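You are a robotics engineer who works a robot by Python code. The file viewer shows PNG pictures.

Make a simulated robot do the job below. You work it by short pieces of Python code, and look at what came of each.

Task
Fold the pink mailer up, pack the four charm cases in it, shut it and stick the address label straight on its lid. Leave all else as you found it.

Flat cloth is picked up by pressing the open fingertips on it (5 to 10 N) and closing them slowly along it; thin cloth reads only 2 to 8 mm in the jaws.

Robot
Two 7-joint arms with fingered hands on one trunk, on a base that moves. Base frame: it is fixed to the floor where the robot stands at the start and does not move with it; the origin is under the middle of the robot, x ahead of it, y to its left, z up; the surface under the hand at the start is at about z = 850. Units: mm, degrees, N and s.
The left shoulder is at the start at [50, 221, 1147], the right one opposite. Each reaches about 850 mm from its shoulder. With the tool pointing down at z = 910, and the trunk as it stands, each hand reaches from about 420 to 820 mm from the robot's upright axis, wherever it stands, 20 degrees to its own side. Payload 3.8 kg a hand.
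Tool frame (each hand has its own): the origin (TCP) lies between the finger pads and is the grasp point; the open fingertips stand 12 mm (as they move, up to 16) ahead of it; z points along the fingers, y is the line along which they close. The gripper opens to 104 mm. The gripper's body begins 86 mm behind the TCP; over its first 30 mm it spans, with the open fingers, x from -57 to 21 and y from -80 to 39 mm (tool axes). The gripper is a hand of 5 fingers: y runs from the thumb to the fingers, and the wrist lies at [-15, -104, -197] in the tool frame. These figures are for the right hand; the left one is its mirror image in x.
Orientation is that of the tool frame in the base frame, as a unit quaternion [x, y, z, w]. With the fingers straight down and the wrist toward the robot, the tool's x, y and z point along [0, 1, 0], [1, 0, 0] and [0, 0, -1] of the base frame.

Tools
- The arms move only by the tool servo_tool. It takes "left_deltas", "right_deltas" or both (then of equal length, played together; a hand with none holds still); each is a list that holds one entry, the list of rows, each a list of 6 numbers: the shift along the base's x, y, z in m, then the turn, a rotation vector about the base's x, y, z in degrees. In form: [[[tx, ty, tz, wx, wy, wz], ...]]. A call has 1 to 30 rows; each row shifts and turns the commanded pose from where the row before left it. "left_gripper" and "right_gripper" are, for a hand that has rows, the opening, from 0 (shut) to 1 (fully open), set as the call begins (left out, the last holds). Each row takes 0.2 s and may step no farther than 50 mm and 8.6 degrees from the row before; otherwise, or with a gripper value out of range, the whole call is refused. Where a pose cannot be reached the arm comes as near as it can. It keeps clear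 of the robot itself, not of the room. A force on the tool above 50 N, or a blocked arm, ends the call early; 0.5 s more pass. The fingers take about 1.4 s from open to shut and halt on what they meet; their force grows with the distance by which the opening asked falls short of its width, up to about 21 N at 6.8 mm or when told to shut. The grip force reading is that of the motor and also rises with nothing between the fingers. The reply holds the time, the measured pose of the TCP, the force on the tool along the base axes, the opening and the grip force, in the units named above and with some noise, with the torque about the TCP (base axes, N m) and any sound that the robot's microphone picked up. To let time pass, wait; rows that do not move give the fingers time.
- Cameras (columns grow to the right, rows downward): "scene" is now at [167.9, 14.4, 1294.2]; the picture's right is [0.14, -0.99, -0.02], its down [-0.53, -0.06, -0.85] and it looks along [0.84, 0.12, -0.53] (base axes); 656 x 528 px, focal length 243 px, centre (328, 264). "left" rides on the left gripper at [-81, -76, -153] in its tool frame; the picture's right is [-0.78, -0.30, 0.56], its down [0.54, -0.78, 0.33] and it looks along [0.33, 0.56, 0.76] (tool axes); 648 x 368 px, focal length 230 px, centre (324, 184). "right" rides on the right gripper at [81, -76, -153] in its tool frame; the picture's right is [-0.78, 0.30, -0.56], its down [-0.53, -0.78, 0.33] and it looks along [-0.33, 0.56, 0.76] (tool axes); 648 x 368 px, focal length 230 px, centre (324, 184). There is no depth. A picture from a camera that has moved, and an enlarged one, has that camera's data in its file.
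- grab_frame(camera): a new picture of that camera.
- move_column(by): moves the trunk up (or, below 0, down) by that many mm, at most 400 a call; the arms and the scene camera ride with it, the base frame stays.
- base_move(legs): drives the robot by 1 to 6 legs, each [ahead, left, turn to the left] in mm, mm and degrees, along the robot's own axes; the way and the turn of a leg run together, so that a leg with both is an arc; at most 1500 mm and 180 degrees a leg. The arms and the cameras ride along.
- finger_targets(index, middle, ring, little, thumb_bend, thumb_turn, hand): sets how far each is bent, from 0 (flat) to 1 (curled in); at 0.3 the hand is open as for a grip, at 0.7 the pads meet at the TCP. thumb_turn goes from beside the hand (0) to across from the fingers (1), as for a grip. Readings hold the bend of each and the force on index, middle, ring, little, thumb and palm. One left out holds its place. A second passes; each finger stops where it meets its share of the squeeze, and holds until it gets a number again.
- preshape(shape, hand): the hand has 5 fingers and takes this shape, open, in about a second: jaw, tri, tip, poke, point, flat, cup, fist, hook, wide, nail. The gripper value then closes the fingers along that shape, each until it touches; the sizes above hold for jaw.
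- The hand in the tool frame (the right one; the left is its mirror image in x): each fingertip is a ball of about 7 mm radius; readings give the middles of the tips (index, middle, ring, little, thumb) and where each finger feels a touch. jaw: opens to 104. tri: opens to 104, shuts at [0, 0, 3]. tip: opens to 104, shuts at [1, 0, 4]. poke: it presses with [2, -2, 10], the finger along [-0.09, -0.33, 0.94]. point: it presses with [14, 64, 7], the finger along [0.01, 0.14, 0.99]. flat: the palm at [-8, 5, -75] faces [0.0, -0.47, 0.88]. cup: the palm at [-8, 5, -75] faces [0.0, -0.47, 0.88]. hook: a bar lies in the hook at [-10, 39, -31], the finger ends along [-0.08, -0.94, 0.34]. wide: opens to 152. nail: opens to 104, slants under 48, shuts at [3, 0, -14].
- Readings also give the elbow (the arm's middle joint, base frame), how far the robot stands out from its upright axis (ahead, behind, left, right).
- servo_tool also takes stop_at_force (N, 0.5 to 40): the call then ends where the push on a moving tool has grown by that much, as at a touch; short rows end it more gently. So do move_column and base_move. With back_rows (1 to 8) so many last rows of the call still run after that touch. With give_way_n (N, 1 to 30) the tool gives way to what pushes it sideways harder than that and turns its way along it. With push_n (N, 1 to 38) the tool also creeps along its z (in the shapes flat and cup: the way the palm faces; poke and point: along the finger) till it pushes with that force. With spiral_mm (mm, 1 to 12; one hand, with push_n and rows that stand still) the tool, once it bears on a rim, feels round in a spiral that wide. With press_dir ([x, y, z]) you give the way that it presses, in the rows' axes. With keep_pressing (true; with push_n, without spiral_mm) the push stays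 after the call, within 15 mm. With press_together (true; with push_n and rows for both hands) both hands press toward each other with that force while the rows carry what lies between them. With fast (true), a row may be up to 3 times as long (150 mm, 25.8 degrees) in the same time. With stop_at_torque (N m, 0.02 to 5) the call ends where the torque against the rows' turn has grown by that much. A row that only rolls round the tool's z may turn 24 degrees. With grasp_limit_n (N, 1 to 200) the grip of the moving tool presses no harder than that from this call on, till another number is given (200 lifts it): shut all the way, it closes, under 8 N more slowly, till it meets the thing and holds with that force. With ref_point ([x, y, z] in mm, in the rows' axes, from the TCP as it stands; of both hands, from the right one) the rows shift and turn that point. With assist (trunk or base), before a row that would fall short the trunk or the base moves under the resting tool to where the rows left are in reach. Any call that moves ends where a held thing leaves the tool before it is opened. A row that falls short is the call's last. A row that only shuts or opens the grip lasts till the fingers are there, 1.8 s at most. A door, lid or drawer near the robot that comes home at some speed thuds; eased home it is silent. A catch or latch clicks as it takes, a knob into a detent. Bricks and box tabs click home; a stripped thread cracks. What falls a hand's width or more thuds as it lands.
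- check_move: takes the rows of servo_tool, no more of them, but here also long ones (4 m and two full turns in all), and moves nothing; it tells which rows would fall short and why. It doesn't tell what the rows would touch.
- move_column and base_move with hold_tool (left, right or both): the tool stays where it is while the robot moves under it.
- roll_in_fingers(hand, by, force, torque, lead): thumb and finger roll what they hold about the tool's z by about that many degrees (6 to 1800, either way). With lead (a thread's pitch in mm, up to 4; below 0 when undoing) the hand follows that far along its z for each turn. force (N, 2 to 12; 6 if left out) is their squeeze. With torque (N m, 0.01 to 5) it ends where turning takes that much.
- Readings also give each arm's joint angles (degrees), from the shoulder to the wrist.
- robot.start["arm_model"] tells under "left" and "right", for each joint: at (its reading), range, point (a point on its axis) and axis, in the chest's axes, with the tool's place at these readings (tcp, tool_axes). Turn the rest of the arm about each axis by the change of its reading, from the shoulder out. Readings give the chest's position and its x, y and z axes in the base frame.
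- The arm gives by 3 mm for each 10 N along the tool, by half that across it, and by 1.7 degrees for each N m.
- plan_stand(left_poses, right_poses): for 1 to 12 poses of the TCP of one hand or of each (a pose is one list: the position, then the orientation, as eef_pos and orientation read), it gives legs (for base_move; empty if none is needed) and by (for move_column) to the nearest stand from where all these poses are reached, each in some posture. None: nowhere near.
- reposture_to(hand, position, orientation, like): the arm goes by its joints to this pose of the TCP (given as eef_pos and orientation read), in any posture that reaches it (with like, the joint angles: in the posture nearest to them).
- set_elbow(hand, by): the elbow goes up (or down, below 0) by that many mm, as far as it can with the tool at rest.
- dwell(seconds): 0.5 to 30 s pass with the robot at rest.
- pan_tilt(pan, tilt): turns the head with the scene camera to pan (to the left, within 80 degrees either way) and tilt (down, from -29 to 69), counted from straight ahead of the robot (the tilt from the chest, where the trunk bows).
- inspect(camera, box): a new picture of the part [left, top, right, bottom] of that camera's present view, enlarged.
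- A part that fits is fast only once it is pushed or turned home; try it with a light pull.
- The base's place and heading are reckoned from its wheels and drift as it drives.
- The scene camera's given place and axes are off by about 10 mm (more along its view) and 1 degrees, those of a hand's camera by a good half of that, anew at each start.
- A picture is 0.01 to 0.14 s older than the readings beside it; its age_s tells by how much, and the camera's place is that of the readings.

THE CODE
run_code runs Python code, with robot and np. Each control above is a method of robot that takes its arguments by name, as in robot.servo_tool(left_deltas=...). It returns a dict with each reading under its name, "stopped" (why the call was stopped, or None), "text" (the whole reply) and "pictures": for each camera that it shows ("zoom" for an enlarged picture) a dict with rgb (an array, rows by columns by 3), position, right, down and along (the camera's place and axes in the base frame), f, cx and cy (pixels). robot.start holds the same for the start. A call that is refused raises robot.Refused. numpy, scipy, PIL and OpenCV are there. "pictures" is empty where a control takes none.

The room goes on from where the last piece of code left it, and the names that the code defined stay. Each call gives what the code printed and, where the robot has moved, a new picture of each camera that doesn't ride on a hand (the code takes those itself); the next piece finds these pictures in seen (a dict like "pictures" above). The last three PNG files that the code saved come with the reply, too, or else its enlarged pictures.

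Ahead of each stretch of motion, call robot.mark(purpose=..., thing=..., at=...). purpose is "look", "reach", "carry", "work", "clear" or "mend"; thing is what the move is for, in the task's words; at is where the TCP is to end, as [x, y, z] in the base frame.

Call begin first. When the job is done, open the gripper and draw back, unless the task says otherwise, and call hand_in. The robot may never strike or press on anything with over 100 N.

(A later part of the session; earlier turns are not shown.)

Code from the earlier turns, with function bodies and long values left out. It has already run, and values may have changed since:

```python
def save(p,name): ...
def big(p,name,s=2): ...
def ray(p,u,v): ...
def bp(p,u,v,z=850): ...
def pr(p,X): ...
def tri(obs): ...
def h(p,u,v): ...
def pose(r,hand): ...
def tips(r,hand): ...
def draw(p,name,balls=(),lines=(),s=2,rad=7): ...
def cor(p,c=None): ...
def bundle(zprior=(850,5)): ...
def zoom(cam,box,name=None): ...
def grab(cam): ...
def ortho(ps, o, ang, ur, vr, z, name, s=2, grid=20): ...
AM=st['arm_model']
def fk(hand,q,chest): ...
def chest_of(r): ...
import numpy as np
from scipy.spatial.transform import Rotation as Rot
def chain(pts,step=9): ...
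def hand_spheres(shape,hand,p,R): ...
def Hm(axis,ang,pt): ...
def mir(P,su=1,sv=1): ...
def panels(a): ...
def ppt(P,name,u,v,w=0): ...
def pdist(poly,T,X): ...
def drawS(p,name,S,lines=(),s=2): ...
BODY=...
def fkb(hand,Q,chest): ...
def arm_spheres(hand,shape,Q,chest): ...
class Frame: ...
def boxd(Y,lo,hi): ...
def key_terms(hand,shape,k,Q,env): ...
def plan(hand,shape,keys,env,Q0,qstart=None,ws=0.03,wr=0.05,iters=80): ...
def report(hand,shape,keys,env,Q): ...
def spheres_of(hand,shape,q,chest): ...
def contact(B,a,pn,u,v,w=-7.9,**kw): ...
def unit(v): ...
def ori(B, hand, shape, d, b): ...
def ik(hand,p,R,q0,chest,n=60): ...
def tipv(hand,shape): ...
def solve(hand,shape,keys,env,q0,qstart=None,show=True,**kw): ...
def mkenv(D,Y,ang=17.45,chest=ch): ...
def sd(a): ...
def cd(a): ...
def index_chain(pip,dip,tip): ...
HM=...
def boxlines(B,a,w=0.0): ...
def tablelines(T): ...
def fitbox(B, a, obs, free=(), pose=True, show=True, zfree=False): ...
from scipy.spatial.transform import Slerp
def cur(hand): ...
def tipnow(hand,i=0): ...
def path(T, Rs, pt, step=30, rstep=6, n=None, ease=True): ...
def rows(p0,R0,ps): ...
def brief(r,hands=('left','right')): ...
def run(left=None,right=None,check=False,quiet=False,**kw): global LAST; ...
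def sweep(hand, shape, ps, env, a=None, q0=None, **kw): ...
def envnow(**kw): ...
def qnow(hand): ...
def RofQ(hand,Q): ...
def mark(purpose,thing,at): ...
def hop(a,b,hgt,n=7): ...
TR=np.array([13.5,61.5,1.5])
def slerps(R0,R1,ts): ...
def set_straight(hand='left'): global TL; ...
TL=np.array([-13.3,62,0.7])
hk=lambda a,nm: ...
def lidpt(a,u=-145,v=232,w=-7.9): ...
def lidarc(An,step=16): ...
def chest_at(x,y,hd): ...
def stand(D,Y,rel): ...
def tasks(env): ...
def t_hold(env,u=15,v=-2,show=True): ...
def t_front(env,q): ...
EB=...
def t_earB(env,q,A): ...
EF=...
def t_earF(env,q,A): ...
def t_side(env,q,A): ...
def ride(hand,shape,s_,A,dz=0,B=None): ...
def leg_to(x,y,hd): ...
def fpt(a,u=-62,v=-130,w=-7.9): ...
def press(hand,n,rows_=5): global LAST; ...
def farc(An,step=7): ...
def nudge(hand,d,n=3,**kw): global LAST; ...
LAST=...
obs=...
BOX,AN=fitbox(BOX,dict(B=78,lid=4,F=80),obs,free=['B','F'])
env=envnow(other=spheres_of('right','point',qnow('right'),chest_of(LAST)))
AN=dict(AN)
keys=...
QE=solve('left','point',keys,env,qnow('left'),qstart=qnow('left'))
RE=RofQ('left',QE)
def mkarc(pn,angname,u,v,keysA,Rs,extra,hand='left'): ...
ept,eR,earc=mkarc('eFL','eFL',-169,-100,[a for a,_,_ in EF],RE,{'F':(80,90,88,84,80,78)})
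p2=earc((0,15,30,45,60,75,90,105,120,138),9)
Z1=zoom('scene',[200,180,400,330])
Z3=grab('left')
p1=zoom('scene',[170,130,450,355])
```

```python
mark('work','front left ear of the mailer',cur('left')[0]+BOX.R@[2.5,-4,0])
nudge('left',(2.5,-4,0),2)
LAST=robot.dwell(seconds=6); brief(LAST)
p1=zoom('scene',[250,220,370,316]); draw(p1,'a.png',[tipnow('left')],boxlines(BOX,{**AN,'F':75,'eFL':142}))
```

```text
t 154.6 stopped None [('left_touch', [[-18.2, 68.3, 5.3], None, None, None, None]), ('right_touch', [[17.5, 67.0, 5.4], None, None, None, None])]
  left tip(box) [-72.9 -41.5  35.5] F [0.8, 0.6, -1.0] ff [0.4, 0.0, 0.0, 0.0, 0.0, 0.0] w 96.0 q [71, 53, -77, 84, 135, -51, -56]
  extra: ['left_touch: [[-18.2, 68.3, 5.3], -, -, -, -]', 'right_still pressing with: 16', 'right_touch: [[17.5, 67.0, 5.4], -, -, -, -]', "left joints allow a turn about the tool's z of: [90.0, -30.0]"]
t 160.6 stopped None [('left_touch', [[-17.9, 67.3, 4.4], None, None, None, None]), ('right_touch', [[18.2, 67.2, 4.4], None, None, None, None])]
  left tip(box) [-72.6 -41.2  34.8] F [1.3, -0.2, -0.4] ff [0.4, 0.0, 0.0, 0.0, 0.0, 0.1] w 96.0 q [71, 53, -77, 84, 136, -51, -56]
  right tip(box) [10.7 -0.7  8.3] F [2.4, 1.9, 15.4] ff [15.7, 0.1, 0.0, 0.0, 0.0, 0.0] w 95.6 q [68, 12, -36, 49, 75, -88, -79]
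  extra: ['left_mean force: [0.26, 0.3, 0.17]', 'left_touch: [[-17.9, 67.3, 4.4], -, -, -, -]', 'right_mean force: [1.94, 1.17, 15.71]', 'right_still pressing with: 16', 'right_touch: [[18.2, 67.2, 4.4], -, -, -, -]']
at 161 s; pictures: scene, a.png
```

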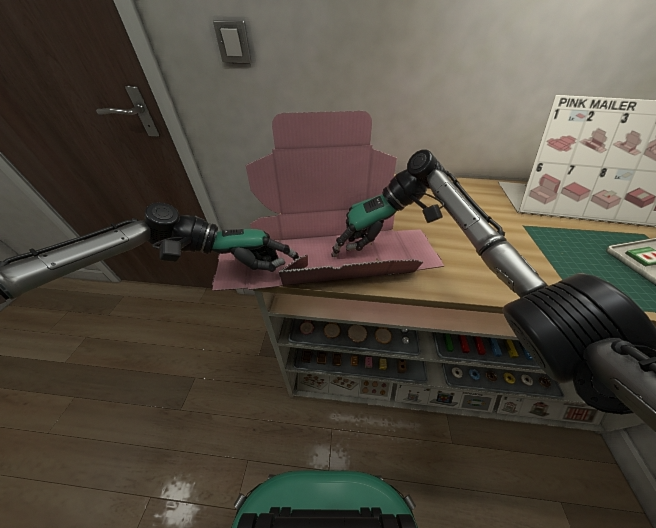

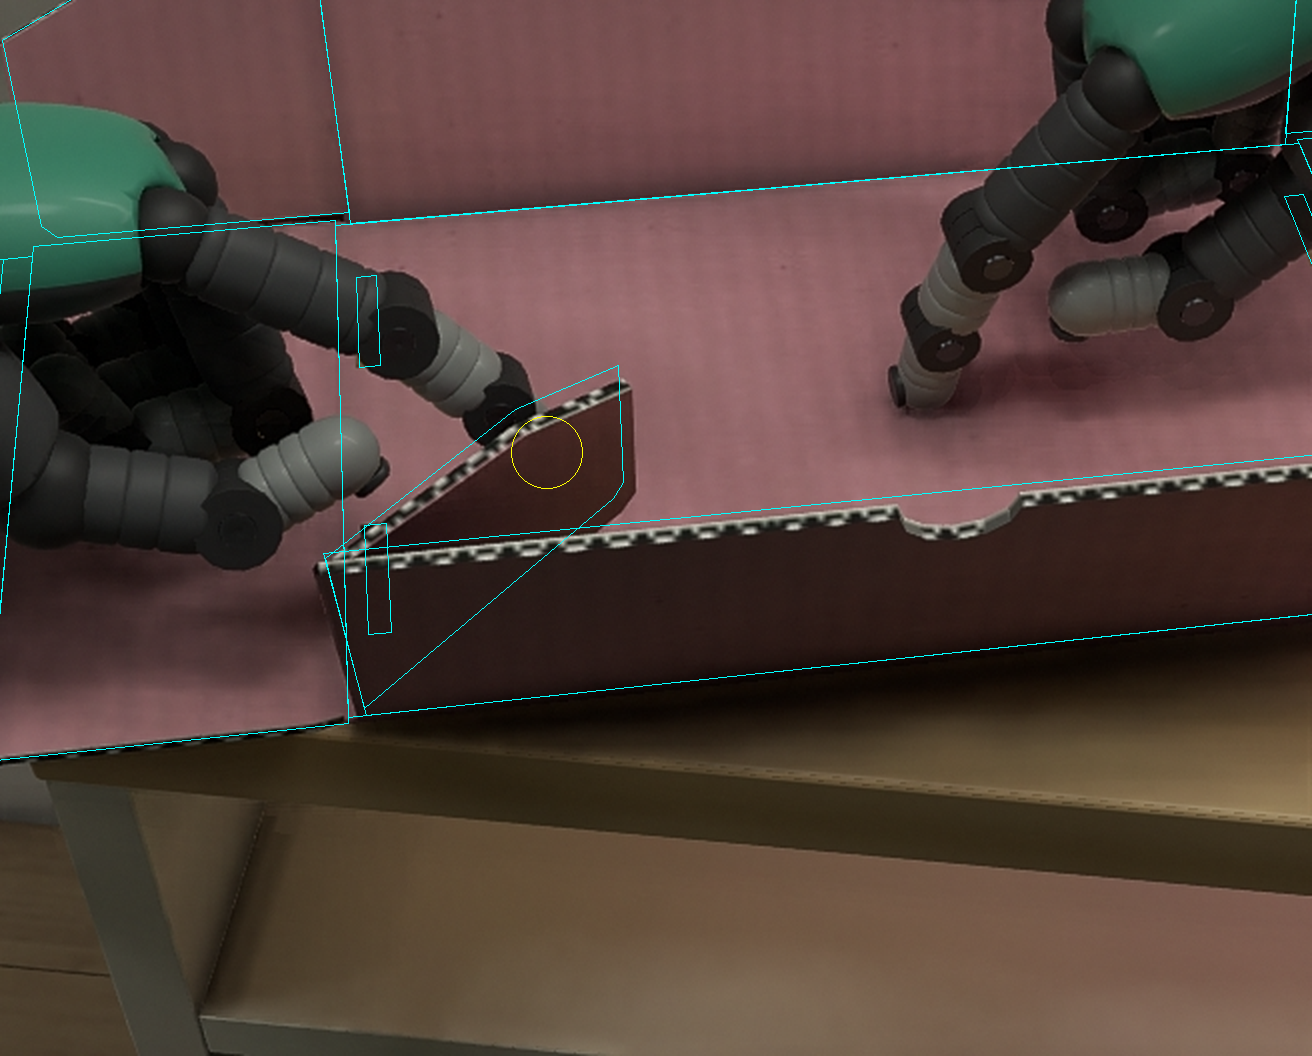

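```python
mark('work','front left ear of the mailer',cur('left')[0]+BOX.R@[3,-7,0])
nudge('left',(3,-7,-1),3)
p1=zoom('scene',[250,220,370,316]); draw(p1,'a.png',[tipnow('left')],boxlines(BOX,{**AN,'F':72,'eFL':146}))
p2=zoom('right',[230,0,430,113]); draw(p2,'b.png',[tipnow('left')],boxlines(BOX,{**AN,'F':72,'eFL':146}))
```

```text
t 161.8 stopped None [('left_touch', [[-18.9, 68.1, 5.7], None, None, None, None]), ('right_touch', [[17.4, 66.8, 5.4], None, None, None, None])]
  left tip(box) [-70.1 -49.1  34.8] F [0.9, 0.4, 0.4] ff [0.4, 0.1, 0.0, 0.1, 0.1, 0.1] w 96.0 q [70, 54, -77, 86, 135, -50, -56]
  extra: ['left_touch: [[-18.9, 68.1, 5.7], -, -, -, -]', 'right_still pressing with: 16', 'right_touch: [[17.4, 66.8, 5.4], -, -, -, -]', "left joints allow a turn about the tool's z of: [120.0, -30.0]"]
at 162 s; pictures: scene, a.png, b.png
```

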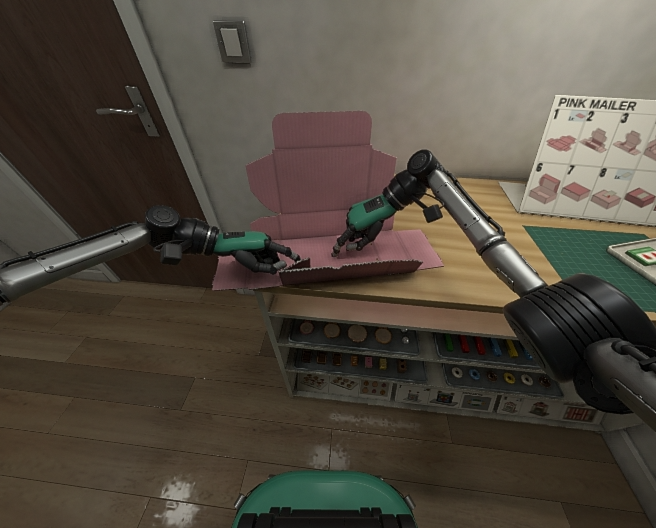

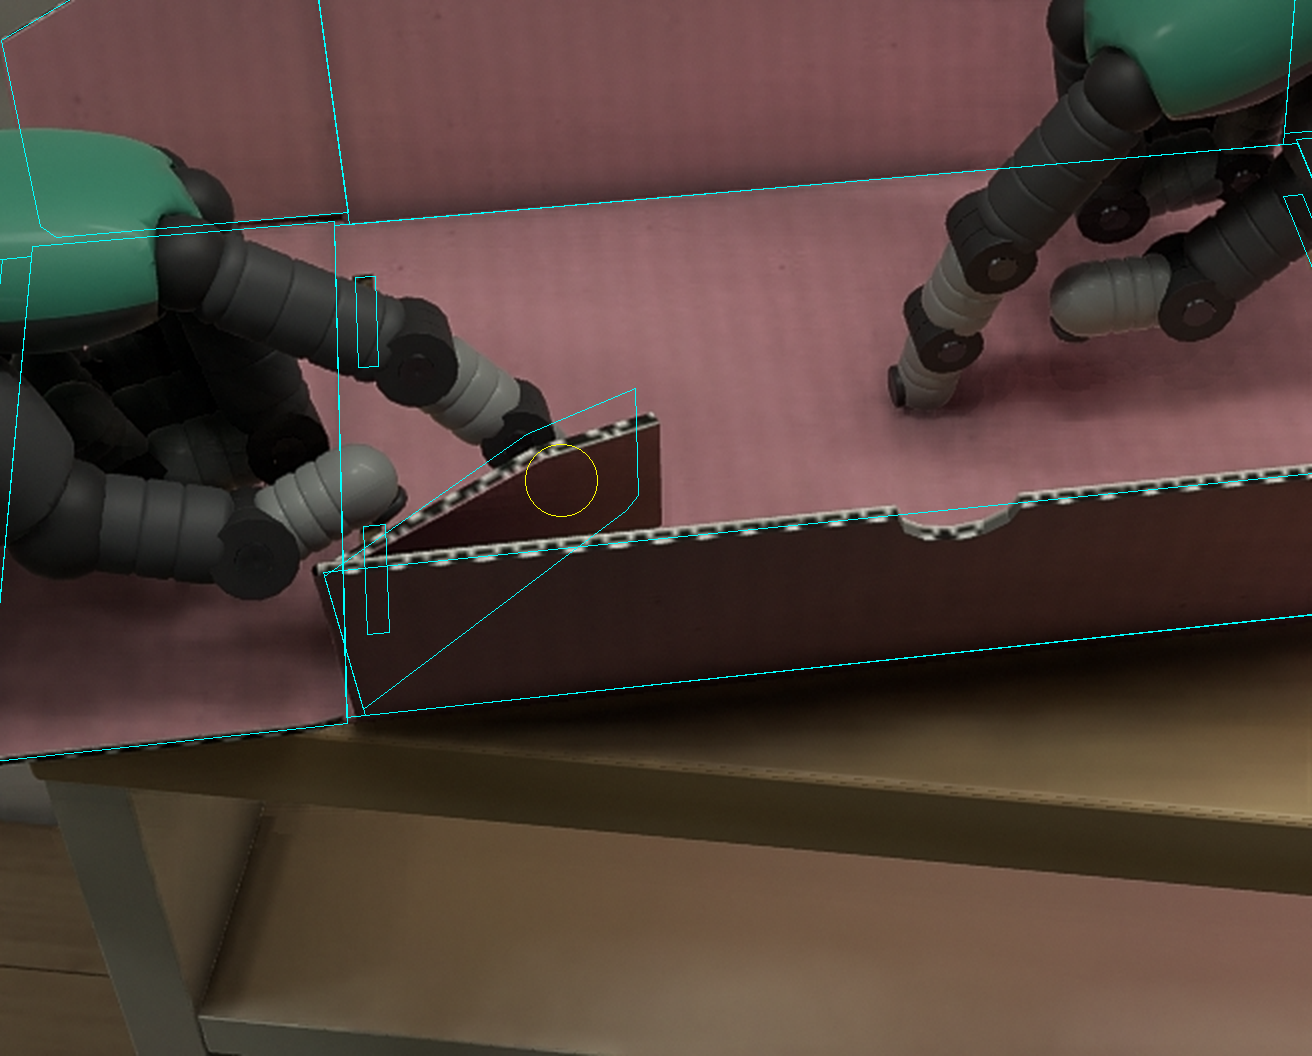

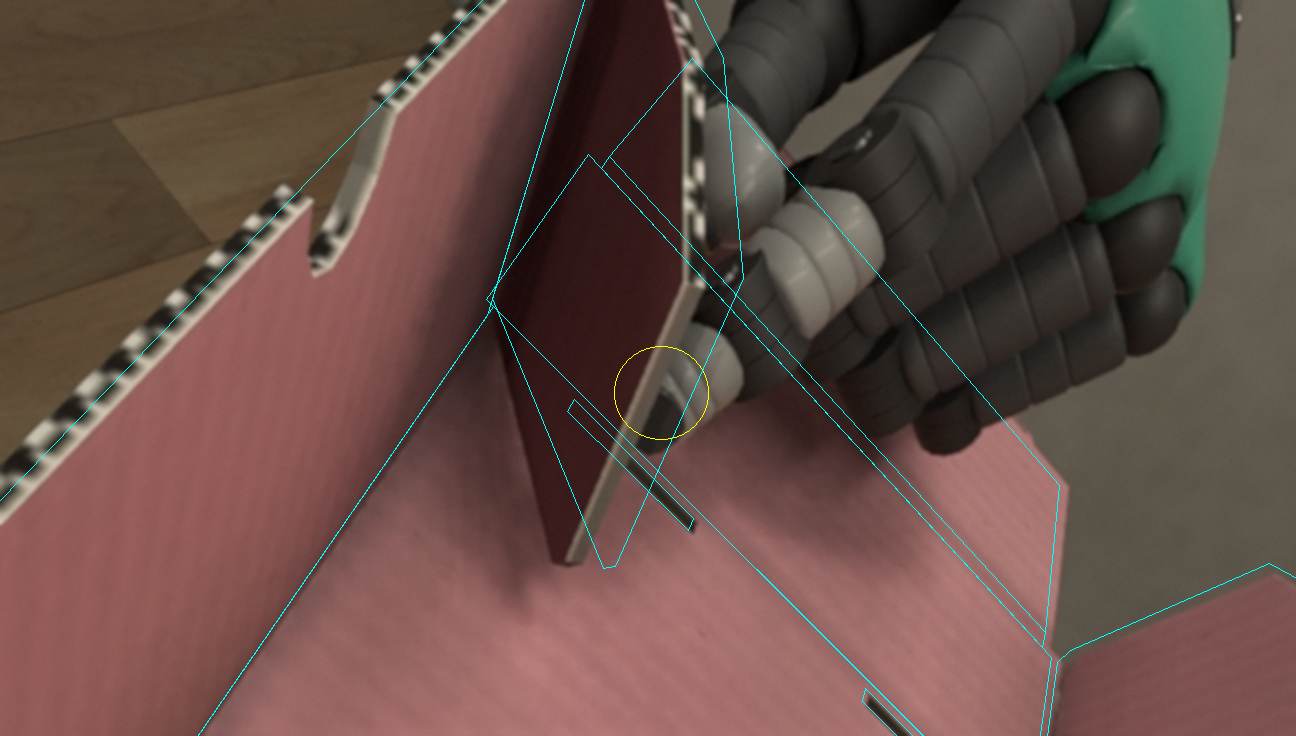

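```python
AN.update(eFL=90,F=79)
env=envnow(other=spheres_of('right','point',qnow('right'),chest_of(LAST)))
EB2=EB+((148,(0.6,0.7,-0.8),(0,1,1)),)
ks=[contact(BOX,{**AN,'B':b,'eBL':a},'eBL',-170,100,name='e%d'%a,ramp=0.1,wR=0.04,R=ori(BOX,'left','point',d,bb)) for (a,d,bb),b in zip(EB2,(78,86,85,80,76,73,71))]
QE=solve('left','point',ks,env,qnow('left'))
RE=RofQ('left',QE)
```

```text
left point cost 20.9
e0       [70, 48, -68, 59, 130, -60, -18] tip [-170, 87, 24] z [0.6, -0.42, -0.68] y [0.55, 0.84, -0.03] eBL:-3 iL:10 sL:19
e30      [53, 46, -41, 69, 111, -67, -16] tip [-166, 54, 27] z [0.56, -0.42, -0.71] y [0.61, 0.79, 0.02] eBL:6 iL:10 sL:20
e60      [41, 47, -31, 83, 104, -61, -10] tip [-148, 31, 30] z [0.6, -0.34, -0.72] y [0.57, 0.82, 0.09] iL:10 eBL:10 sL:22
e90      [36, 46, -27, 92, 93, -56, -2] tip [-120, 22, 36] z [0.59, -0.26, -0.76] y [0.53, 0.84, 0.12] eBL:13 iL:18 tL:21
e115     [39, 42, -29, 95, 81, -58, 6] tip [-95, 26, 39] z [0.52, -0.22, -0.83] y [0.53, 0.84, 0.1] eFL:10 eBL:13 tL:30
e135     [53, 37, -37, 86, 77, -72, 9] tip [-77, 37, 38] z [0.35, -0.34, -0.87] y [0.6, 0.8, -0.08] eBL:10 eFL:10 base:31
e148     [54, 32, -38, 93, 56, -79, 30] tip [-68, 47, 37] z [0.25, -0.26, -0.93] y [0.39, 0.91, -0.15] eFL:9 eBL:9 base:29
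at 162 s; pictures: none, as the robot has not moved
```

```python
W=lambda *x: BOX.w(np.array(x,float))
R_now=cur('left')[1]
T=[tipnow('left'),ept(128,-9),ept(108,-11),W(-135,-8,40),W(-190,15,46),W(-207,70,42),W(-197,101,34),W(-175,99,25)]
Rs=[R_now]+slerps(R_now,RE[0],[0.1,0.2,0.35,0.6,0.9,1,1])
ps=path(T,Rs,TL,step=[12,14,20,30,30,25,18])
qs=sweep('left','point',ps[6:],env,a=AN)
run(left=ps,check=True)
```

```text
left sweep 8 [('-ikerr', (-0.0, 7)), ('eBL', (8.7, 7)), ('iL', (16.4, 7)), ('sL', (26.5, 7)), ('tL', (30.4, 7)), ('eFL', (40.6, 0))] q end [64, 42, -51, 54, 116, -67, -17]
rows 14 max step {'left': (np.float64(26.9), np.float64(5.8))}
['every row is in reach']
at 162 s; pictures: scene
```

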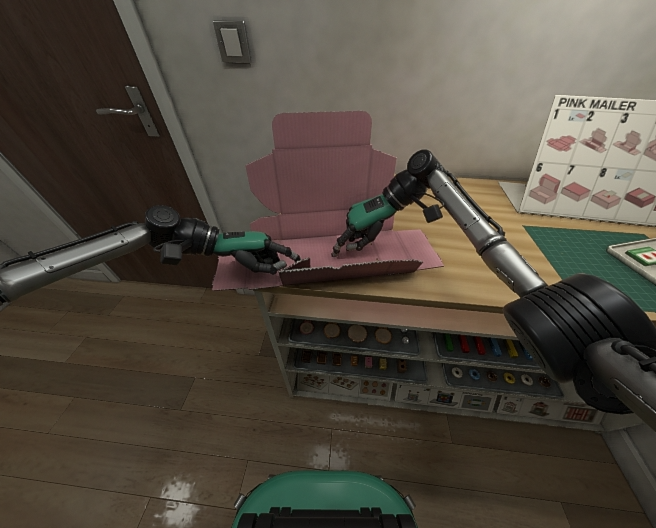

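```python
LAST=robot.dwell(seconds=2)
mark('reach','back left ear of the mailer',ps[-1][0])
run(left=ps)
p1=zoom('scene',[220,190,380,318]); draw(p1,'a.png',[tipnow('left')],boxlines(BOX,AN))
p2=grab('left'); draw(p2,'b.png',[tipnow('left')],boxlines(BOX,AN))
p3=zoom('right',[230,0,490,147]); draw(p3,'c.png',[tipnow('left')],boxlines(BOX,AN))
```

```text
t 167.1 stopped None [('right_touch', [[18.1, 67.7, 5.4], None, None, None, None])]
  left tip(box) [-173.4   98.1   28.1] F [1.0, -0.6, -0.1] ff [0.0, 0.0, 0.1, 0.0, 0.0, 0.0] w 0.0 q [77, 46, -80, 54, 139, -60, -23]
  right tip(box) [ 9.5 -2.7  7.9] F [0.4, 1.5, 15.5] ff [15.6, 0.1, 0.1, 0.1, 0.0, 0.0] w 96.1 q [68, 12, -36, 49, 75, -88, -79]
  extra: ['right_still pressing with: 16', 'right_touch: [[18.1, 67.7, 5.4], -, -, -, -]', "left joints allow a turn about the tool's z of: [20.0, -110.0]"]
at 167 s; pictures: scene, a.png, b.png, c.png
```

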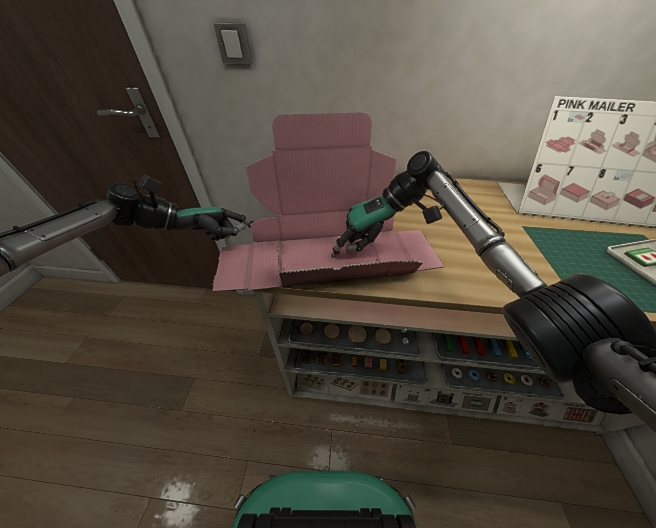

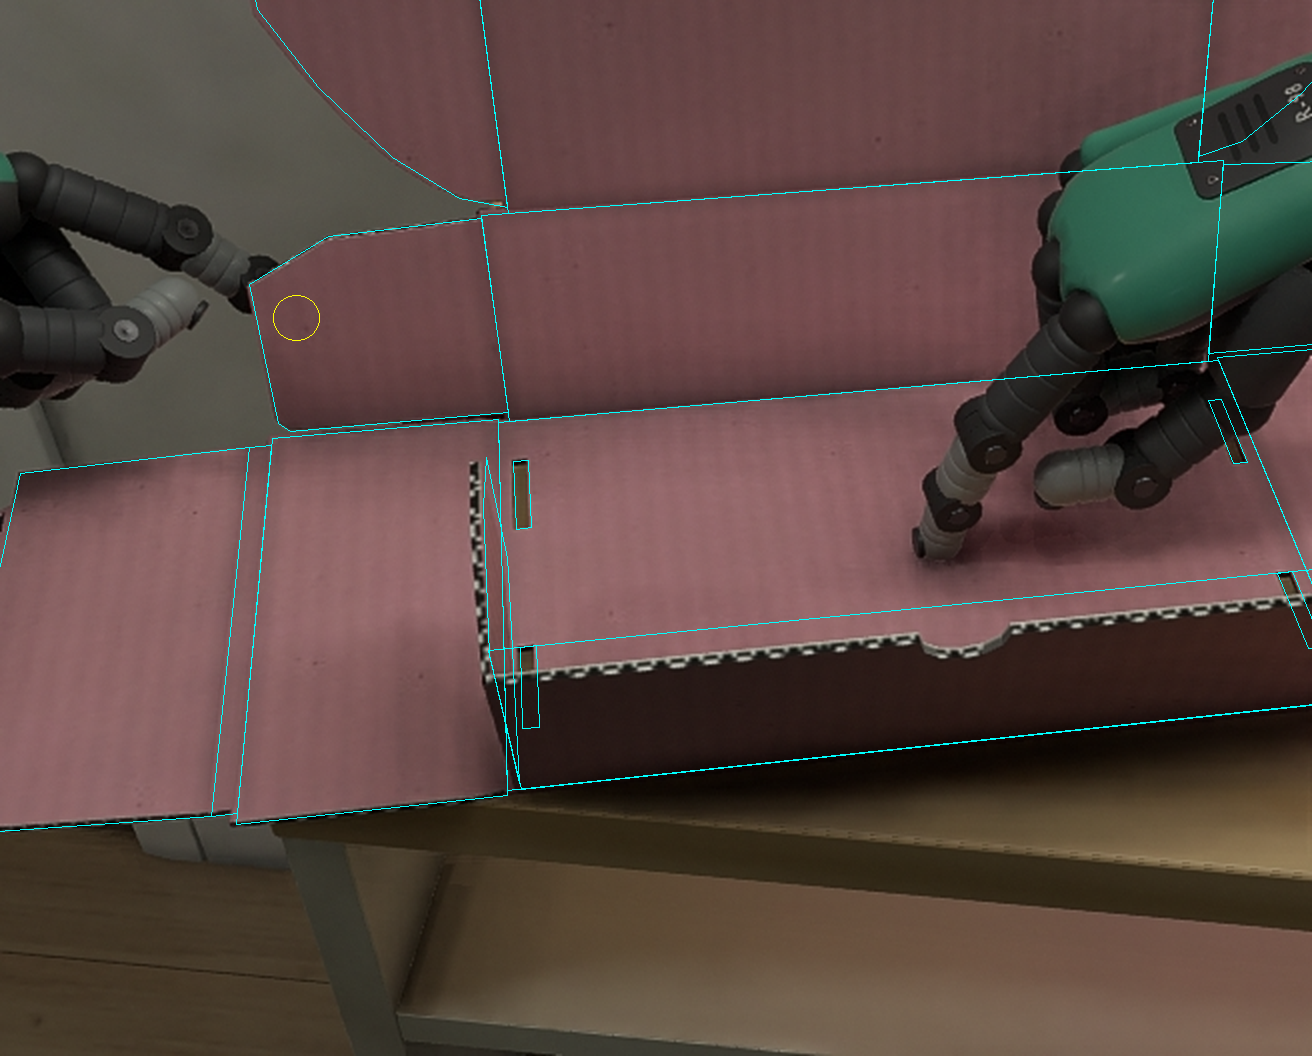

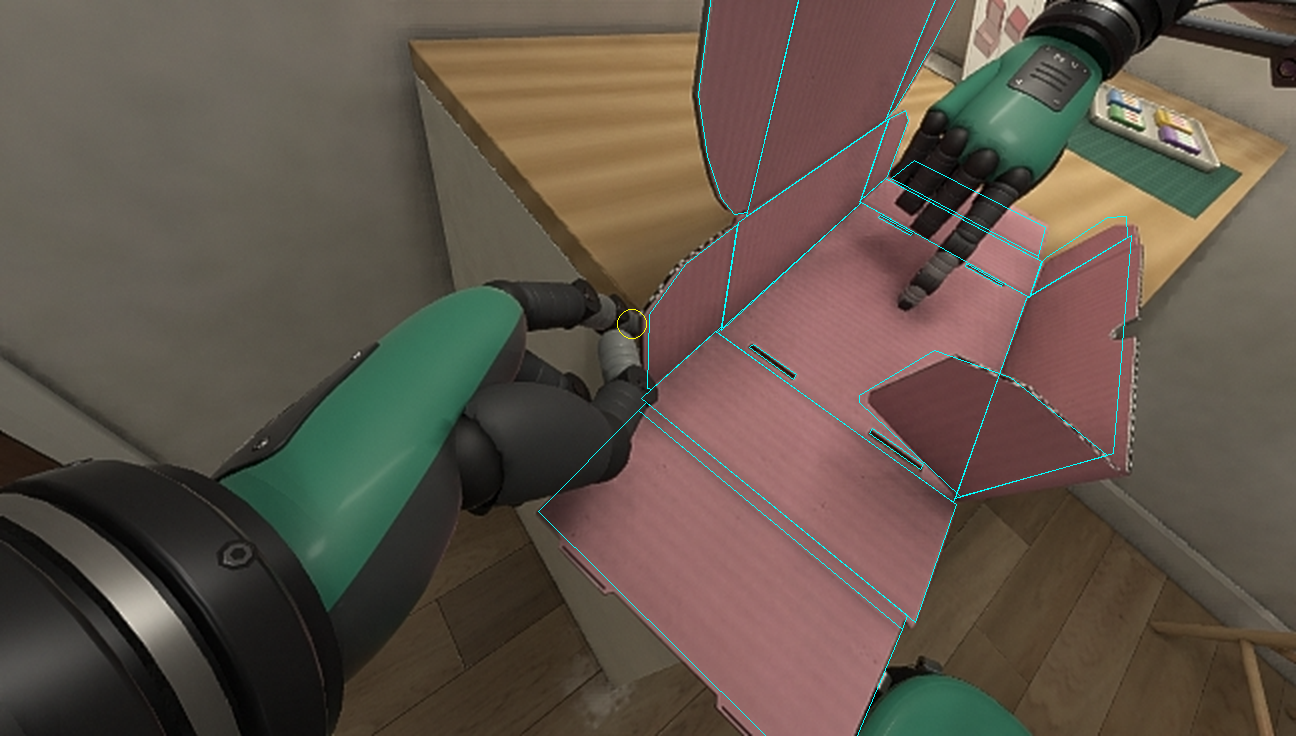

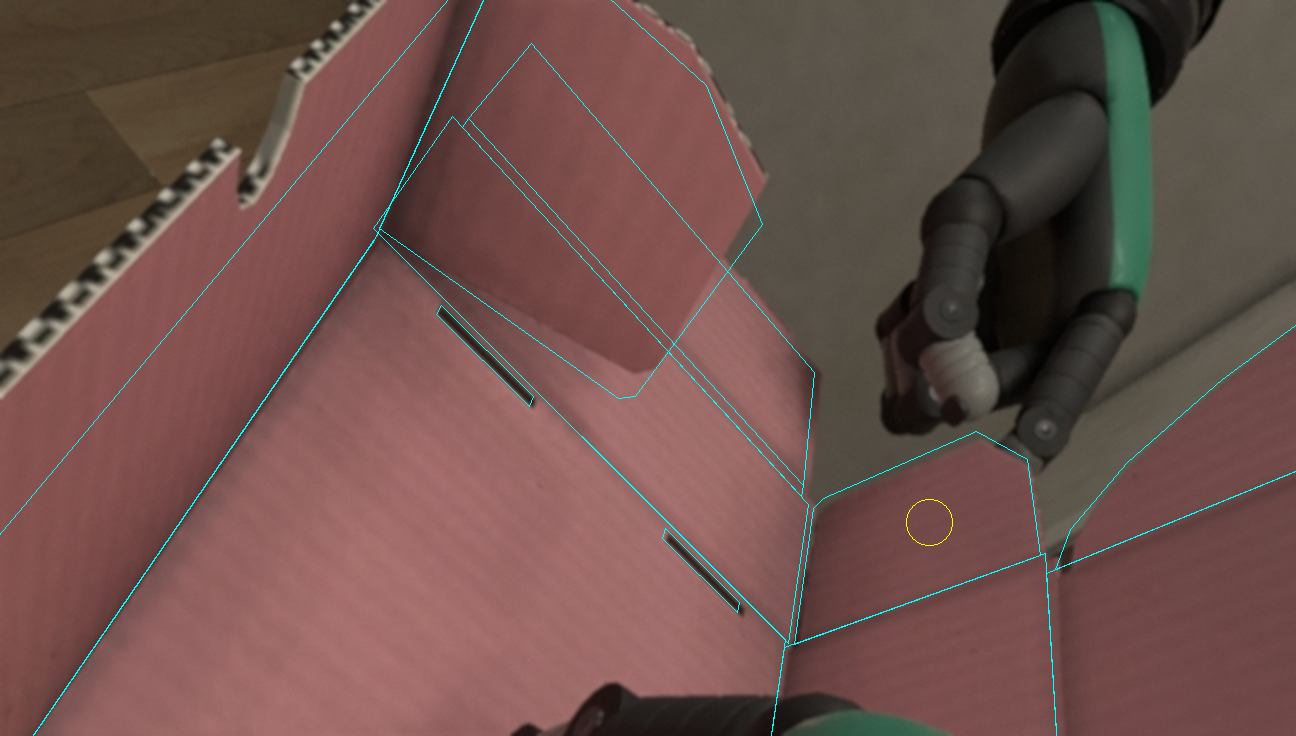

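```python
obs=[(p1,487,681,'F',-112.5,-143,0),(p1,474,462,'eFL',-182,-126,0),(p2,1129,470,'F',-112.5,-143,0),(p2,955,355,'eFL',-182,-126,0),(p3,767,178,'eFL',-182,-126,0),(p3,1030,457,'eBL',-157,139,0),(p1,330,237,'eBL',-157,139,0),(p1,250,285,'eBL',-182,126,0)]
_,A_=fitbox(BOX,AN,obs,free=['F','eFL','B'],pose=False)
AN.update(F=A_['F'],eFL=A_['eFL'])
env=envnow(other=spheres_of('right','point',qnow('right'),chest_of(LAST)))
EB2=EB+((150,(0.6,0.7,-0.9),(0,1,1)),)
VV=(100,99,98,96,93,89,86); BB=(78,86,86,82,79,77,76)
ks=[contact(BOX,{**AN,'B':b,'eBL':a},'eBL',-170,v_,name='e%d'%a,ramp=0.1,wR=0.04,R=ori(BOX,'left','point',d,bb)) for (a,d,bb),b,v_ in zip(EB2,BB,VV)]
QE=solve('left','point',ks,env,qnow('left'),qstart=qnow('left'))
RE=RofQ('left',QE)
```

```text
box [431.3 573.6 850.9] 21.1 {'F': 73.3, 'eFL': 87.9, 'B': 77.1} res [1.3 0.4 1.3 0.6 1.  1.  0.5 0.2]
left point cost 22.3
e0       [80, 47, -86, 55, 144, -60, -22] tip [-170, 87, 24] z [0.6, -0.46, -0.65] y [0.55, 0.83, -0.07] eBL:-2 iL:10 sL:19
e30      [73, 54, -76, 70, 134, -55, -18] tip [-166, 54, 26] z [0.57, -0.43, -0.7] y [0.58, 0.82, -0.02] eBL:5 iL:10 sL:19
e60      [64, 59, -67, 83, 126, -47, -13] tip [-148, 30, 27] z [0.59, -0.37, -0.72] y [0.55, 0.83, 0.03] iL:10 eBL:10 sL:19
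e90      [65, 60, -71, 90, 120, -40, -9] tip [-120, 20, 30] z [0.57, -0.3, -0.76] y [0.55, 0.83, 0.08] eBL:12 iL:15 tL:17
e115     [74, 56, -78, 91, 110, -40, -1] tip [-95, 23, 29] z [0.46, -0.29, -0.84] y [0.59, 0.8, 0.05] eFL:10 eBL:12 base:21
e135     [86, 47, -87, 82, 108, -53, 8] tip [-77, 32, 25] z [0.29, -0.42, -0.86] y [0.61, 0.78, -0.17] eBL:8 eFL:9 base:17
e150     [100, 43, -104, 86, 102, -49, 40] tip [-67, 42, 20] z [0.33, -0.42, -0.84] y [0.32, 0.89, -0.32] eBL:7 eFL:10 base:12
at 167 s; pictures: none, as the robot has not moved
```

```python
KA=[e[0] for e in EB2]
def ebp(a,w=-7.9): return BOX.w(ppt(panels({**AN,'B':np.interp(a,KA,BB),'eBL':a}),'eBL',-170,np.interp(a,KA,VV),w))
slE=Slerp(KA,Rot.from_matrix(RE)); ebR=lambda a: slE(min(max(a,0),150)).as_matrix()
An=[0,15,30,45,60,75,90,105,120,135,151]
ps=path([tipnow('left')]+[ebp(a) for a in An],[cur('left')[1]]+[ebR(a) for a in An],TL,step=10)
run(left=ps,check=True)
mark('work','back left ear of the mailer',ps[-1][0])
run(left=ps,stop_at_force=8)
p1=zoom('scene',[220,190,380,318]); draw(p1,'a.png',[tipnow('left')],boxlines(BOX,{**AN,'eBL':151}))
p3=zoom('right',[230,0,490,147]); draw(p3,'c.png',[tipnow('left')],boxlines(BOX,{**AN,'eBL':151}))
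```

```text
rows 21 max step {'left': (np.float64(10.0), np.float64(5.7))}
['every row is in reach']
t 174.7 stopped None [('left_touch', [[-15.6, 69.5, 0.1], None, None, None, None]), ('right_touch', [[18.3, 65.3, 5.0], None, None, None, None])]
  left tip(box) [-66.   43.1  18.4] F [-0.5, 0.1, -0.1] ff [0.4, 0.0, 0.1, 0.1, 0.1, 0.0] w 0.0 q [100, 42, -104, 85, 103, -49, 39]
  right tip(box) [ 9.8 -3.2  7.6] F [1.8, 2.0, 15.6] ff [16.1, 0.0, 0.0, 0.0, 0.1, 0.0] w 0.2 q [68, 12, -36, 48, 75, -88, -79]
  extra: ['left_touch: [[-15.6, 69.5, 0.1], -, -, -, -]', 'right_still pressing with: 16', 'right_touch: [[18.3, 65.3, 5.0], -, -, -, -]', "left joints allow a turn about the tool's z of: [80.0, -100.0]"]
at 175 s; pictures: scene, a.png, c.png
```

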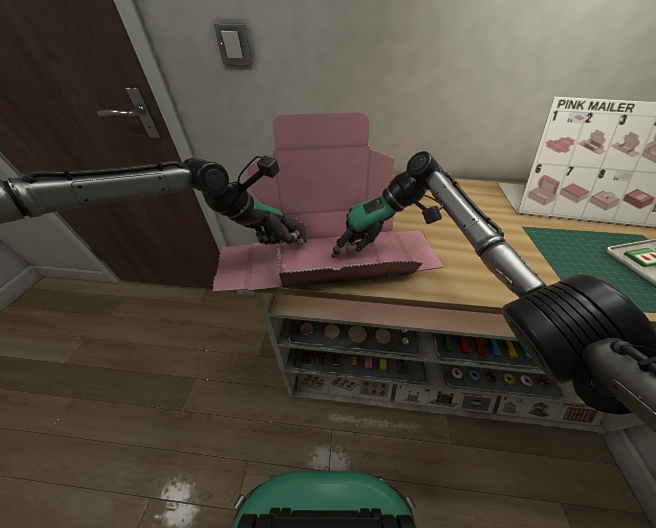

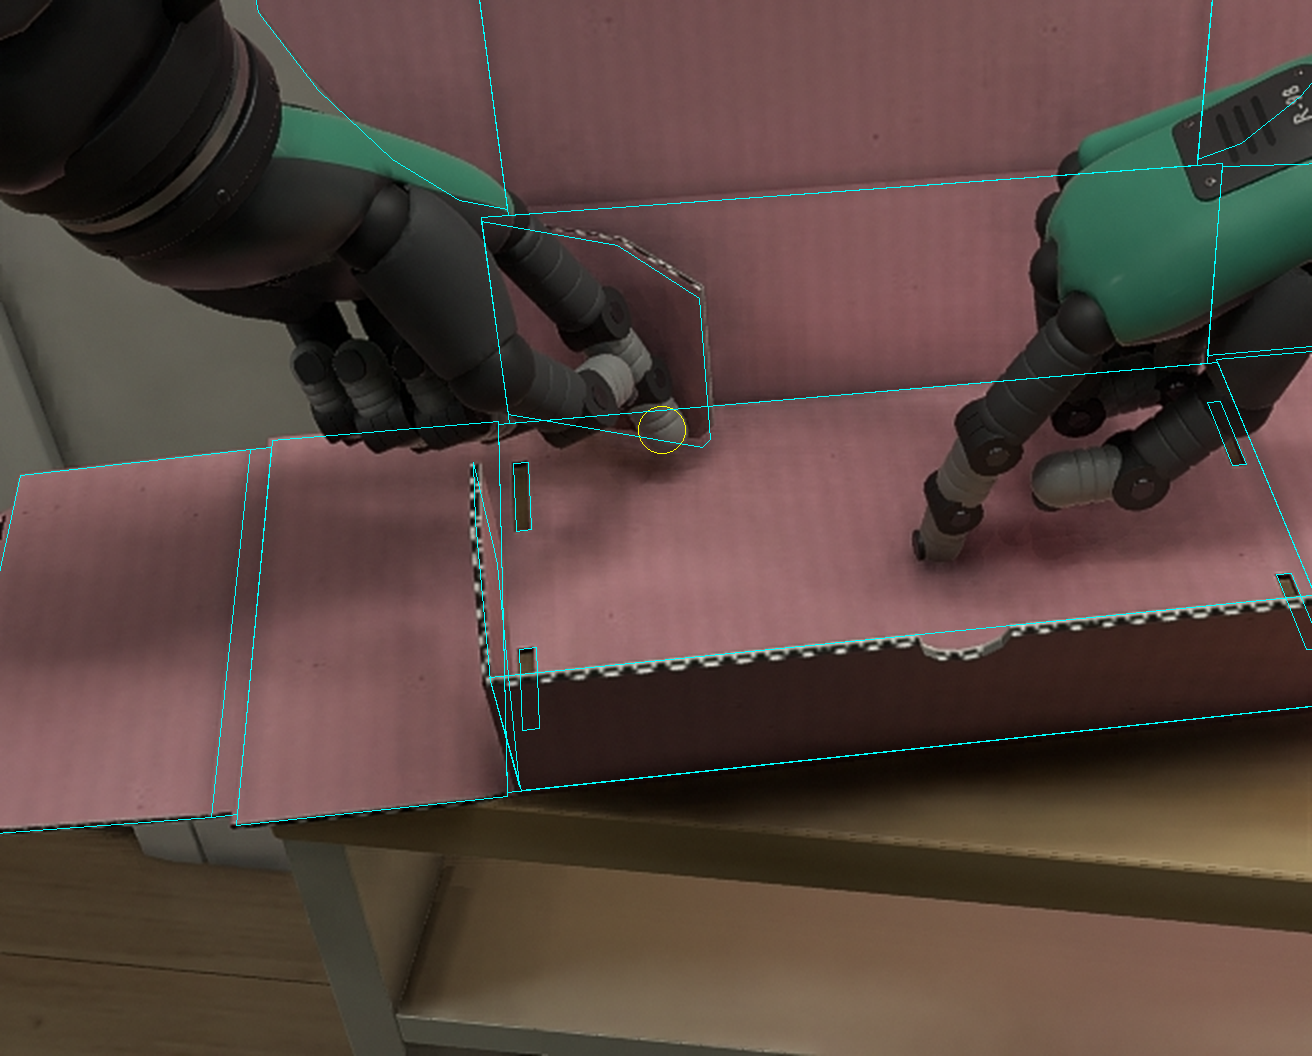

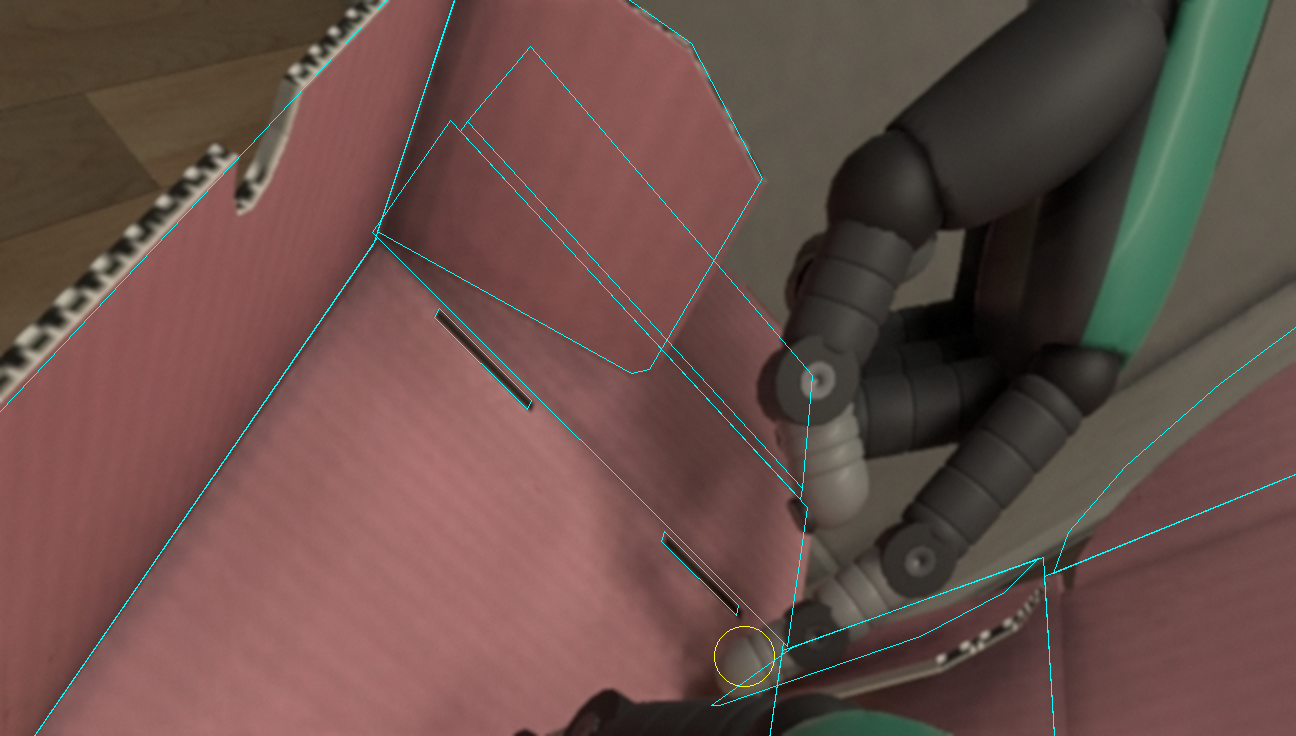

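```python
print(AM['left']['range'],AM['right']['range'])
def jaw_model(g):
    f=lambda s,o:tuple(np.array(s,float)*(1-g)+np.array(o,float)*g); b=4*g*(1-g)
    up=lambda p,k:(p[0],p[1],p[2]+k*b)
    out=list(BODY)
    out+=chain([(6,-32,-85,15),f((2,-32,-48),(2,-46,-50))+(13,),up(f((0,-18,-16),(0,-54,-18)),3)+(10,),up(f((0,-8,3),(0,-60,2)),4)+(7.5,)])
    out+=chain([(-46,14,-82,10),f((-44,22,-46),(-44,38,-54))+(9,),f((-43,12,-29),(-43,47,-33))+(8,),up(f((-42,10,-12),(-43,57,-19)),3)+(7,)])
    for x,dz in ((-28,-3),(-11,0),(6,0)):
        out+=chain([(x+1,22,-75+dz,10.5),f((x,26,-32+dz),(x,42,-36+dz))+(10,),up(f((x,10,-13+dz),(x,50,-12+dz)),3)+(9,),up(f((x,7,4+dz),(x,59,3+dz)),4)+(7,)])
    return np.array(out)
for g in range(0,101,5): HM['j%d'%g]=jaw_model(g/100)
def RB(y,z,B=None):
    B=B or BOX; y=unit(np.array(y,float)); z=np.array(z,float); z=unit(z-y*(z@y)); return B.R@np.stack([np.cross(y,z),y,z],1)
def RZ(z,y,B=None):
    B=B or BOX; z=unit(np.array(z,float)); y=np.array(y,float); y=unit(y-z*(z@y)); return B.R@np.stack([np.cross(y,z),y,z],1)
AU={**AN,'F':90,'eFL':88,'eBL':90}
env=envnow()
def k_pinchF(u,hh,lean,sh,A=AU,**kw):
    return dict(P=panels(A),tip=BOX.w((u,-74,hh)),pt=(0,0,3),R=RB((0,1,0),(-sd(lean),0,-cd(lean))),wR=1.5,shape=sh,ignore=('F',),name='F%d %s'%(lean,sh),**kw)
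for lean in (0,20,35):
    QR=solve('right','j0',[k_pinchF(25,40,lean,'j0'),k_pinchF(25,40,lean,'j40')],env,qnow('right'))
SJ=((0,0,(.55,.8,.15)),(25,0,(.65,.7,.1)),(55,0,(.75,.55,0)),(90,0,(.85,.45,-.1)),(92,45,(.78,.3,-.55)),(92,90,(.47,.15,-.88)),(91,115,(.2,.1,-.97)))
oth=spheres_of('right','j0',solve('right','j0',[k_pinchF(25,40,20,'j0')],env,qnow('right'),show=False)[0],chest_of(LAST))
env2=envnow(other=oth)
ks=[contact(BOX,{**AU,'sL':s,'iL':i,'i1L':i/2},'iL',-243,-25,name='s%d i%d'%(s,i),ramp=0.02,wR=0.1,shape='j60',R=RZ(z,(0.8*sd(i),0,cd(i*0.6))),margin=8) for s,i,z in SJ]
ks+=[dict(P=panels({**AU,'sL':90,'iL':180}),tip=BOX.w((-112.7,-15,35)),pt=(0,0,3),R=RB((1,0,0),(0,0.1,-1)),wR=1,shape='j5',ignore=('sL','iL','eFL','eBL'),name='pinch')]
QL=solve('left','j60',ks,env2,qnow('left'))
```

```text
[[-66.0, 170.0], [-23.0, 147.0], [-147.0, 147.0], [2.0, 144.0], [-164.0, 164.0], [-115.0, 115.0], [-172.0, 172.0]] [[-66.0, 170.0], [-23.0, 147.0], [-147.0, 147.0], [2.0, 144.0], [-164.0, 164.0], [-115.0, 115.0], [-172.0, 172.0]]
right j0 cost 0.0
F0 j0    [89, 37, -90, 110, 47, -73, 70] tip [25, -74, 40] z [-0.0, 0.0, -1.0] y [-0.0, 1.0, -0.0] base:31 table:33 eFR:38
F0 j40   [89, 37, -90, 110, 47, -73, 70] tip [25, -74, 40] z [-0.0, 0.0, -1.0] y [-0.0, 1.0, -0.0] base:28 table:29 eFR:43
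right j0 cost 0.0
F20 j0   [58, 42, -57, 112, 46, -66, 58] tip [25, -74, 40] z [-0.34, 0.0, -0.94] y [-0.0, 1.0, -0.0] base:24 eFR:25 table:26
F20 j40  [58, 42, -57, 112, 46, -66, 58] tip [25, -74, 40] z [-0.34, 0.0, -0.94] y [-0.0, 1.0, -0.0] base:21 table:23 eFR:27
right j0 cost 0.4
F35 j0   [41, 39, -39, 111, 53, -59, 49] tip [25, -74, 40] z [-0.57, -0.0, -0.82] y [-0.0, 1.0, -0.0] eFR:9 base:18 table:19
F35 j40  [44, 42, -43, 111, 54, -57, 51] tip [25, -74, 40] z [-0.57, 0.0, -0.82] y [-0.0, 1.0, -0.0] eFR:10 base:15 table:17
left j60 cost 69.4
s0 i0    [15, 19, -13, 52, 4, 81, 25] tip [-243, -25, -8] z [0.57, 0.81, 0.13] y [-0.08, -0.1, 0.99] iL:0 tL:44 sL:51
s25 i0   [15, 35, -29, 68, 20, 74, 23] tip [-234, -25, 47] z [0.68, 0.72, 0.1] y [-0.06, -0.08, 1.0] iL:5 tL:44 sL:51
s55 i0   [19, 45, -34, 81, 21, 63, 29] tip [-195, -25, 100] z [0.81, 0.59, 0.0] y [0.0, -0.01, 1.0] iL:8 table:33 tL:44
s90 i0   [27, 47, -39, 88, 13, 51, 39] tip [-124, -25, 127] z [0.88, 0.44, -0.15] y [0.15, 0.04, 0.99] iL:8 sL:14 eFL:16
s92 i45  [49, 56, -53, 95, -23, 36, 74] tip [-79, -25, 116] z [0.73, 0.3, -0.61] y [0.64, 0.0, 0.77] iL:5 eFL:8 sL:8
s92 i90  [69, 51, -64, 93, -65, 47, 119] tip [-57, -25, 79] z [0.37, 0.15, -0.91] y [0.92, 0.01, 0.38] iL:2 eFL:7 sL:7
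s91 i115 [67, 44, -59, 90, -80, 59, 129] tip [-60, -25, 57] z [0.2, 0.1, -0.97] y [0.98, 0.01, 0.2] iL:1 sL:12 eFL:13
pinch    [70, 39, -60, 85, -90, 71, 132] tip [-113, -15, 35] z [-0.03, 0.09, -1.0] y [1.0, -0.04, -0.03] tL:4 base:25 table:28
at 175 s; pictures: none, as the robot has not moved
```

```python
def flip(q):
    q=np.array(q,float).copy(); q[...,4]+=np.where(q[...,4]<20,180,-180); q[...,5]*=-1; q[...,6]+=np.where(q[...,6]>0,-180,180); return q
Q0=QL.copy(); Q0[:,4]+=180; Q0[:,5]*=-1; Q0[:,6]-=180
Q2,c=plan('left','j60',ks,env2,Q0,iters=150); print(c); report('left','j60',ks,env2,Q2)
```

```text
66.81598636890303
s0 i0    [15, 2, 21, 54, 146, -84, -139] tip [-243, -25, -8] z [0.58, 0.81, 0.11] y [-0.07, -0.09, 0.99] iL:0 tL:44 sL:51
s25 i0   [12, 5, 17, 69, 146, -76, -128] tip [-234, -25, 47] z [0.69, 0.72, 0.09] y [-0.05, -0.07, 1.0] iL:5 tL:44 sL:51
s55 i0   [10, 13, 8, 82, 146, -66, -117] tip [-195, -25, 100] z [0.81, 0.59, -0.01] y [0.02, -0.0, 1.0] iL:8 table:33 tL:44
s90 i0   [14, 23, -6, 89, 146, -54, -110] tip [-124, -25, 127] z [0.88, 0.44, -0.16] y [0.15, 0.05, 0.99] iL:8 sL:15 eFL:17
s92 i45  [30, 39, -21, 95, 121, -49, -82] tip [-79, -25, 116] z [0.73, 0.28, -0.62] y [0.64, 0.03, 0.77] iL:5 eFL:8 sL:8
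s92 i90  [52, 42, -40, 94, 98, -59, -55] tip [-57, -25, 79] z [0.37, 0.16, -0.92] y [0.93, 0.03, 0.38] iL:2 eFL:7 sL:7
s91 i115 [62, 42, -50, 90, 94, -64, -50] tip [-60, -25, 57] z [0.2, 0.1, -0.97] y [0.98, 0.02, 0.2] iL:1 sL:12 eFL:13
pinch    [71, 39, -61, 85, 90, -70, -48] tip [-113, -15, 35] z [-0.03, 0.09, -1.0] y [1.0, -0.04, -0.03] tL:4 base:25 table:28
at 175 s; pictures: none, as the robot has not moved
```

```python
A_={**AN,'eBL':150}
env=envnow(other=spheres_of('right','point',qnow('right'),chest_of(LAST)))
QH=solve('left','point',[contact(BOX,A_,'base',-65,40,7.5,name='hold',also=('eBL',),R=cur('left')[1],wR=0.15,ramp=0.1,margin=7)],env,qnow('left'),qstart=qnow('left'))
RH=RofQ('left',QH)[0]; print(np.degrees(Rot.from_matrix(RH@cur('left')[1].T).magnitude()))
psL=path([tipnow('left'),W(-65,40,9)],[cur('left')[1],RH],TL,step=5,n=3,ease=False)
sweep('left','point',psL,env,a=A_)
# right hand: from the floor to over the front wall
envR=envnow(other=spheres_of('left','point',QH[0],chest_of(LAST)))
RP=RB((0,1,0),(-sd(20),0,-cd(20)))
pc,Rc=cur('right'); print(BOX.l(pc),BOX.R.T@Rc, np.degrees(Rot.from_matrix(RP@Rc.T).magnitude()))
print(BOX.l(Rc@[0,-60,2]+pc),BOX.l(Rc@[-11,59,4]+pc),BOX.l(Rc@[-28,60,0]+pc))
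```

```text
left point cost 1.2
hold     [84, 41, -82, 83, 91, -60, 39] tip [-65, 40, 7] z [0.32, -0.46, -0.83] y [0.33, 0.87, -0.35] eBL:4 eFL:7 base:13
2.2445864681829337
left sweep 3 [('eBL', (-1.4, 0)), ('-ikerr', (-0.0, 2)), ('base', (1.2, 2)), ('eFL', (7.4, 2)), ('table', (16.0, 2)), ('B', (26.8, 0))] q end [87, 42, -86, 83, 94, -58, 39]
[72.   9.7  5.9] [[-0.  -1.  -0. ]
 [-1.   0.   0.1]
 [-0.1  0.  -1. ]] 90.7321753469395
[131.8   8.6   1.2] [13.1 22.2  5.4] [12.7 38.9 10.4]
at 175 s; pictures: none, as the robot has not moved
```

```python
mark('work','hold the mailer floor down',psL[-1][0])
run(left=psL,quiet=True); press('left',12)
RP=RB((0,1,0),(-sd(12),0,-cd(12)))
pc,Rc=cur('right'); c0_=BOX.l(pc)
T=[pc,W(c0_[0],c0_[1]-2,40),W(66,-15,85),W(45,-58,105),W(34,-85,92)]
ps=path(T,slerps(Rc,RP,[0,0.03,0.25,0.75,1]),np.zeros(3),step=[18,25,30,25],rstep=7.5)
envR=envnow(other=spheres_of('left','point',qnow('left'),chest_of(LAST)))
qs=sweep('right','point',ps,envR,a={**AN,'eBL':150})
run(right=ps,check=True)
```

```text
t 177.5 stopped None [('left_touch', [[-10.6, 67.6, 4.9], None, None, None, None]), ('right_touch', [[16.8, 65.9, 5.1], None, None, None, None])]
  left tip(box) [-65.6  41.6  11. ] F [-3.6, 1.9, 11.2] ff [11.7, 0.1, 0.1, 0.0, 0.1, 0.0] w 96.2 q [98, 41, -104, 83, 104, -49, 37]
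  extra: ['left_mean force: [-1.77, 1.63, 8.75]', 'left_still pressing with: 12', 'left_touch: [[-10.6, 67.6, 4.9], -, -, -, -]', 'right_mean force: [1.76, 1.69, 15.41]', 'right_still pressing with: 16', 'right_touch: [[16.8, 65.9, 5.1], -, -, -, -]', "left joints allow a turn about the tool's z of: [80.0, -100.0]"]
right sweep 16 [('-ikerr', (-0.0, 15)), ('base', (6.4, 0)), ('table', (21.2, 0)), ('B', (28.2, 0)), ('lid', (30.0, 0)), ('fR', (39.2, 0))] q end [59, 37, -50, 115, 44, -83, 54]
rows 16 max step {'right': (np.float64(20.0), np.float64(6.9))}
['every row is in reach']
at 178 s; pictures: scene
```

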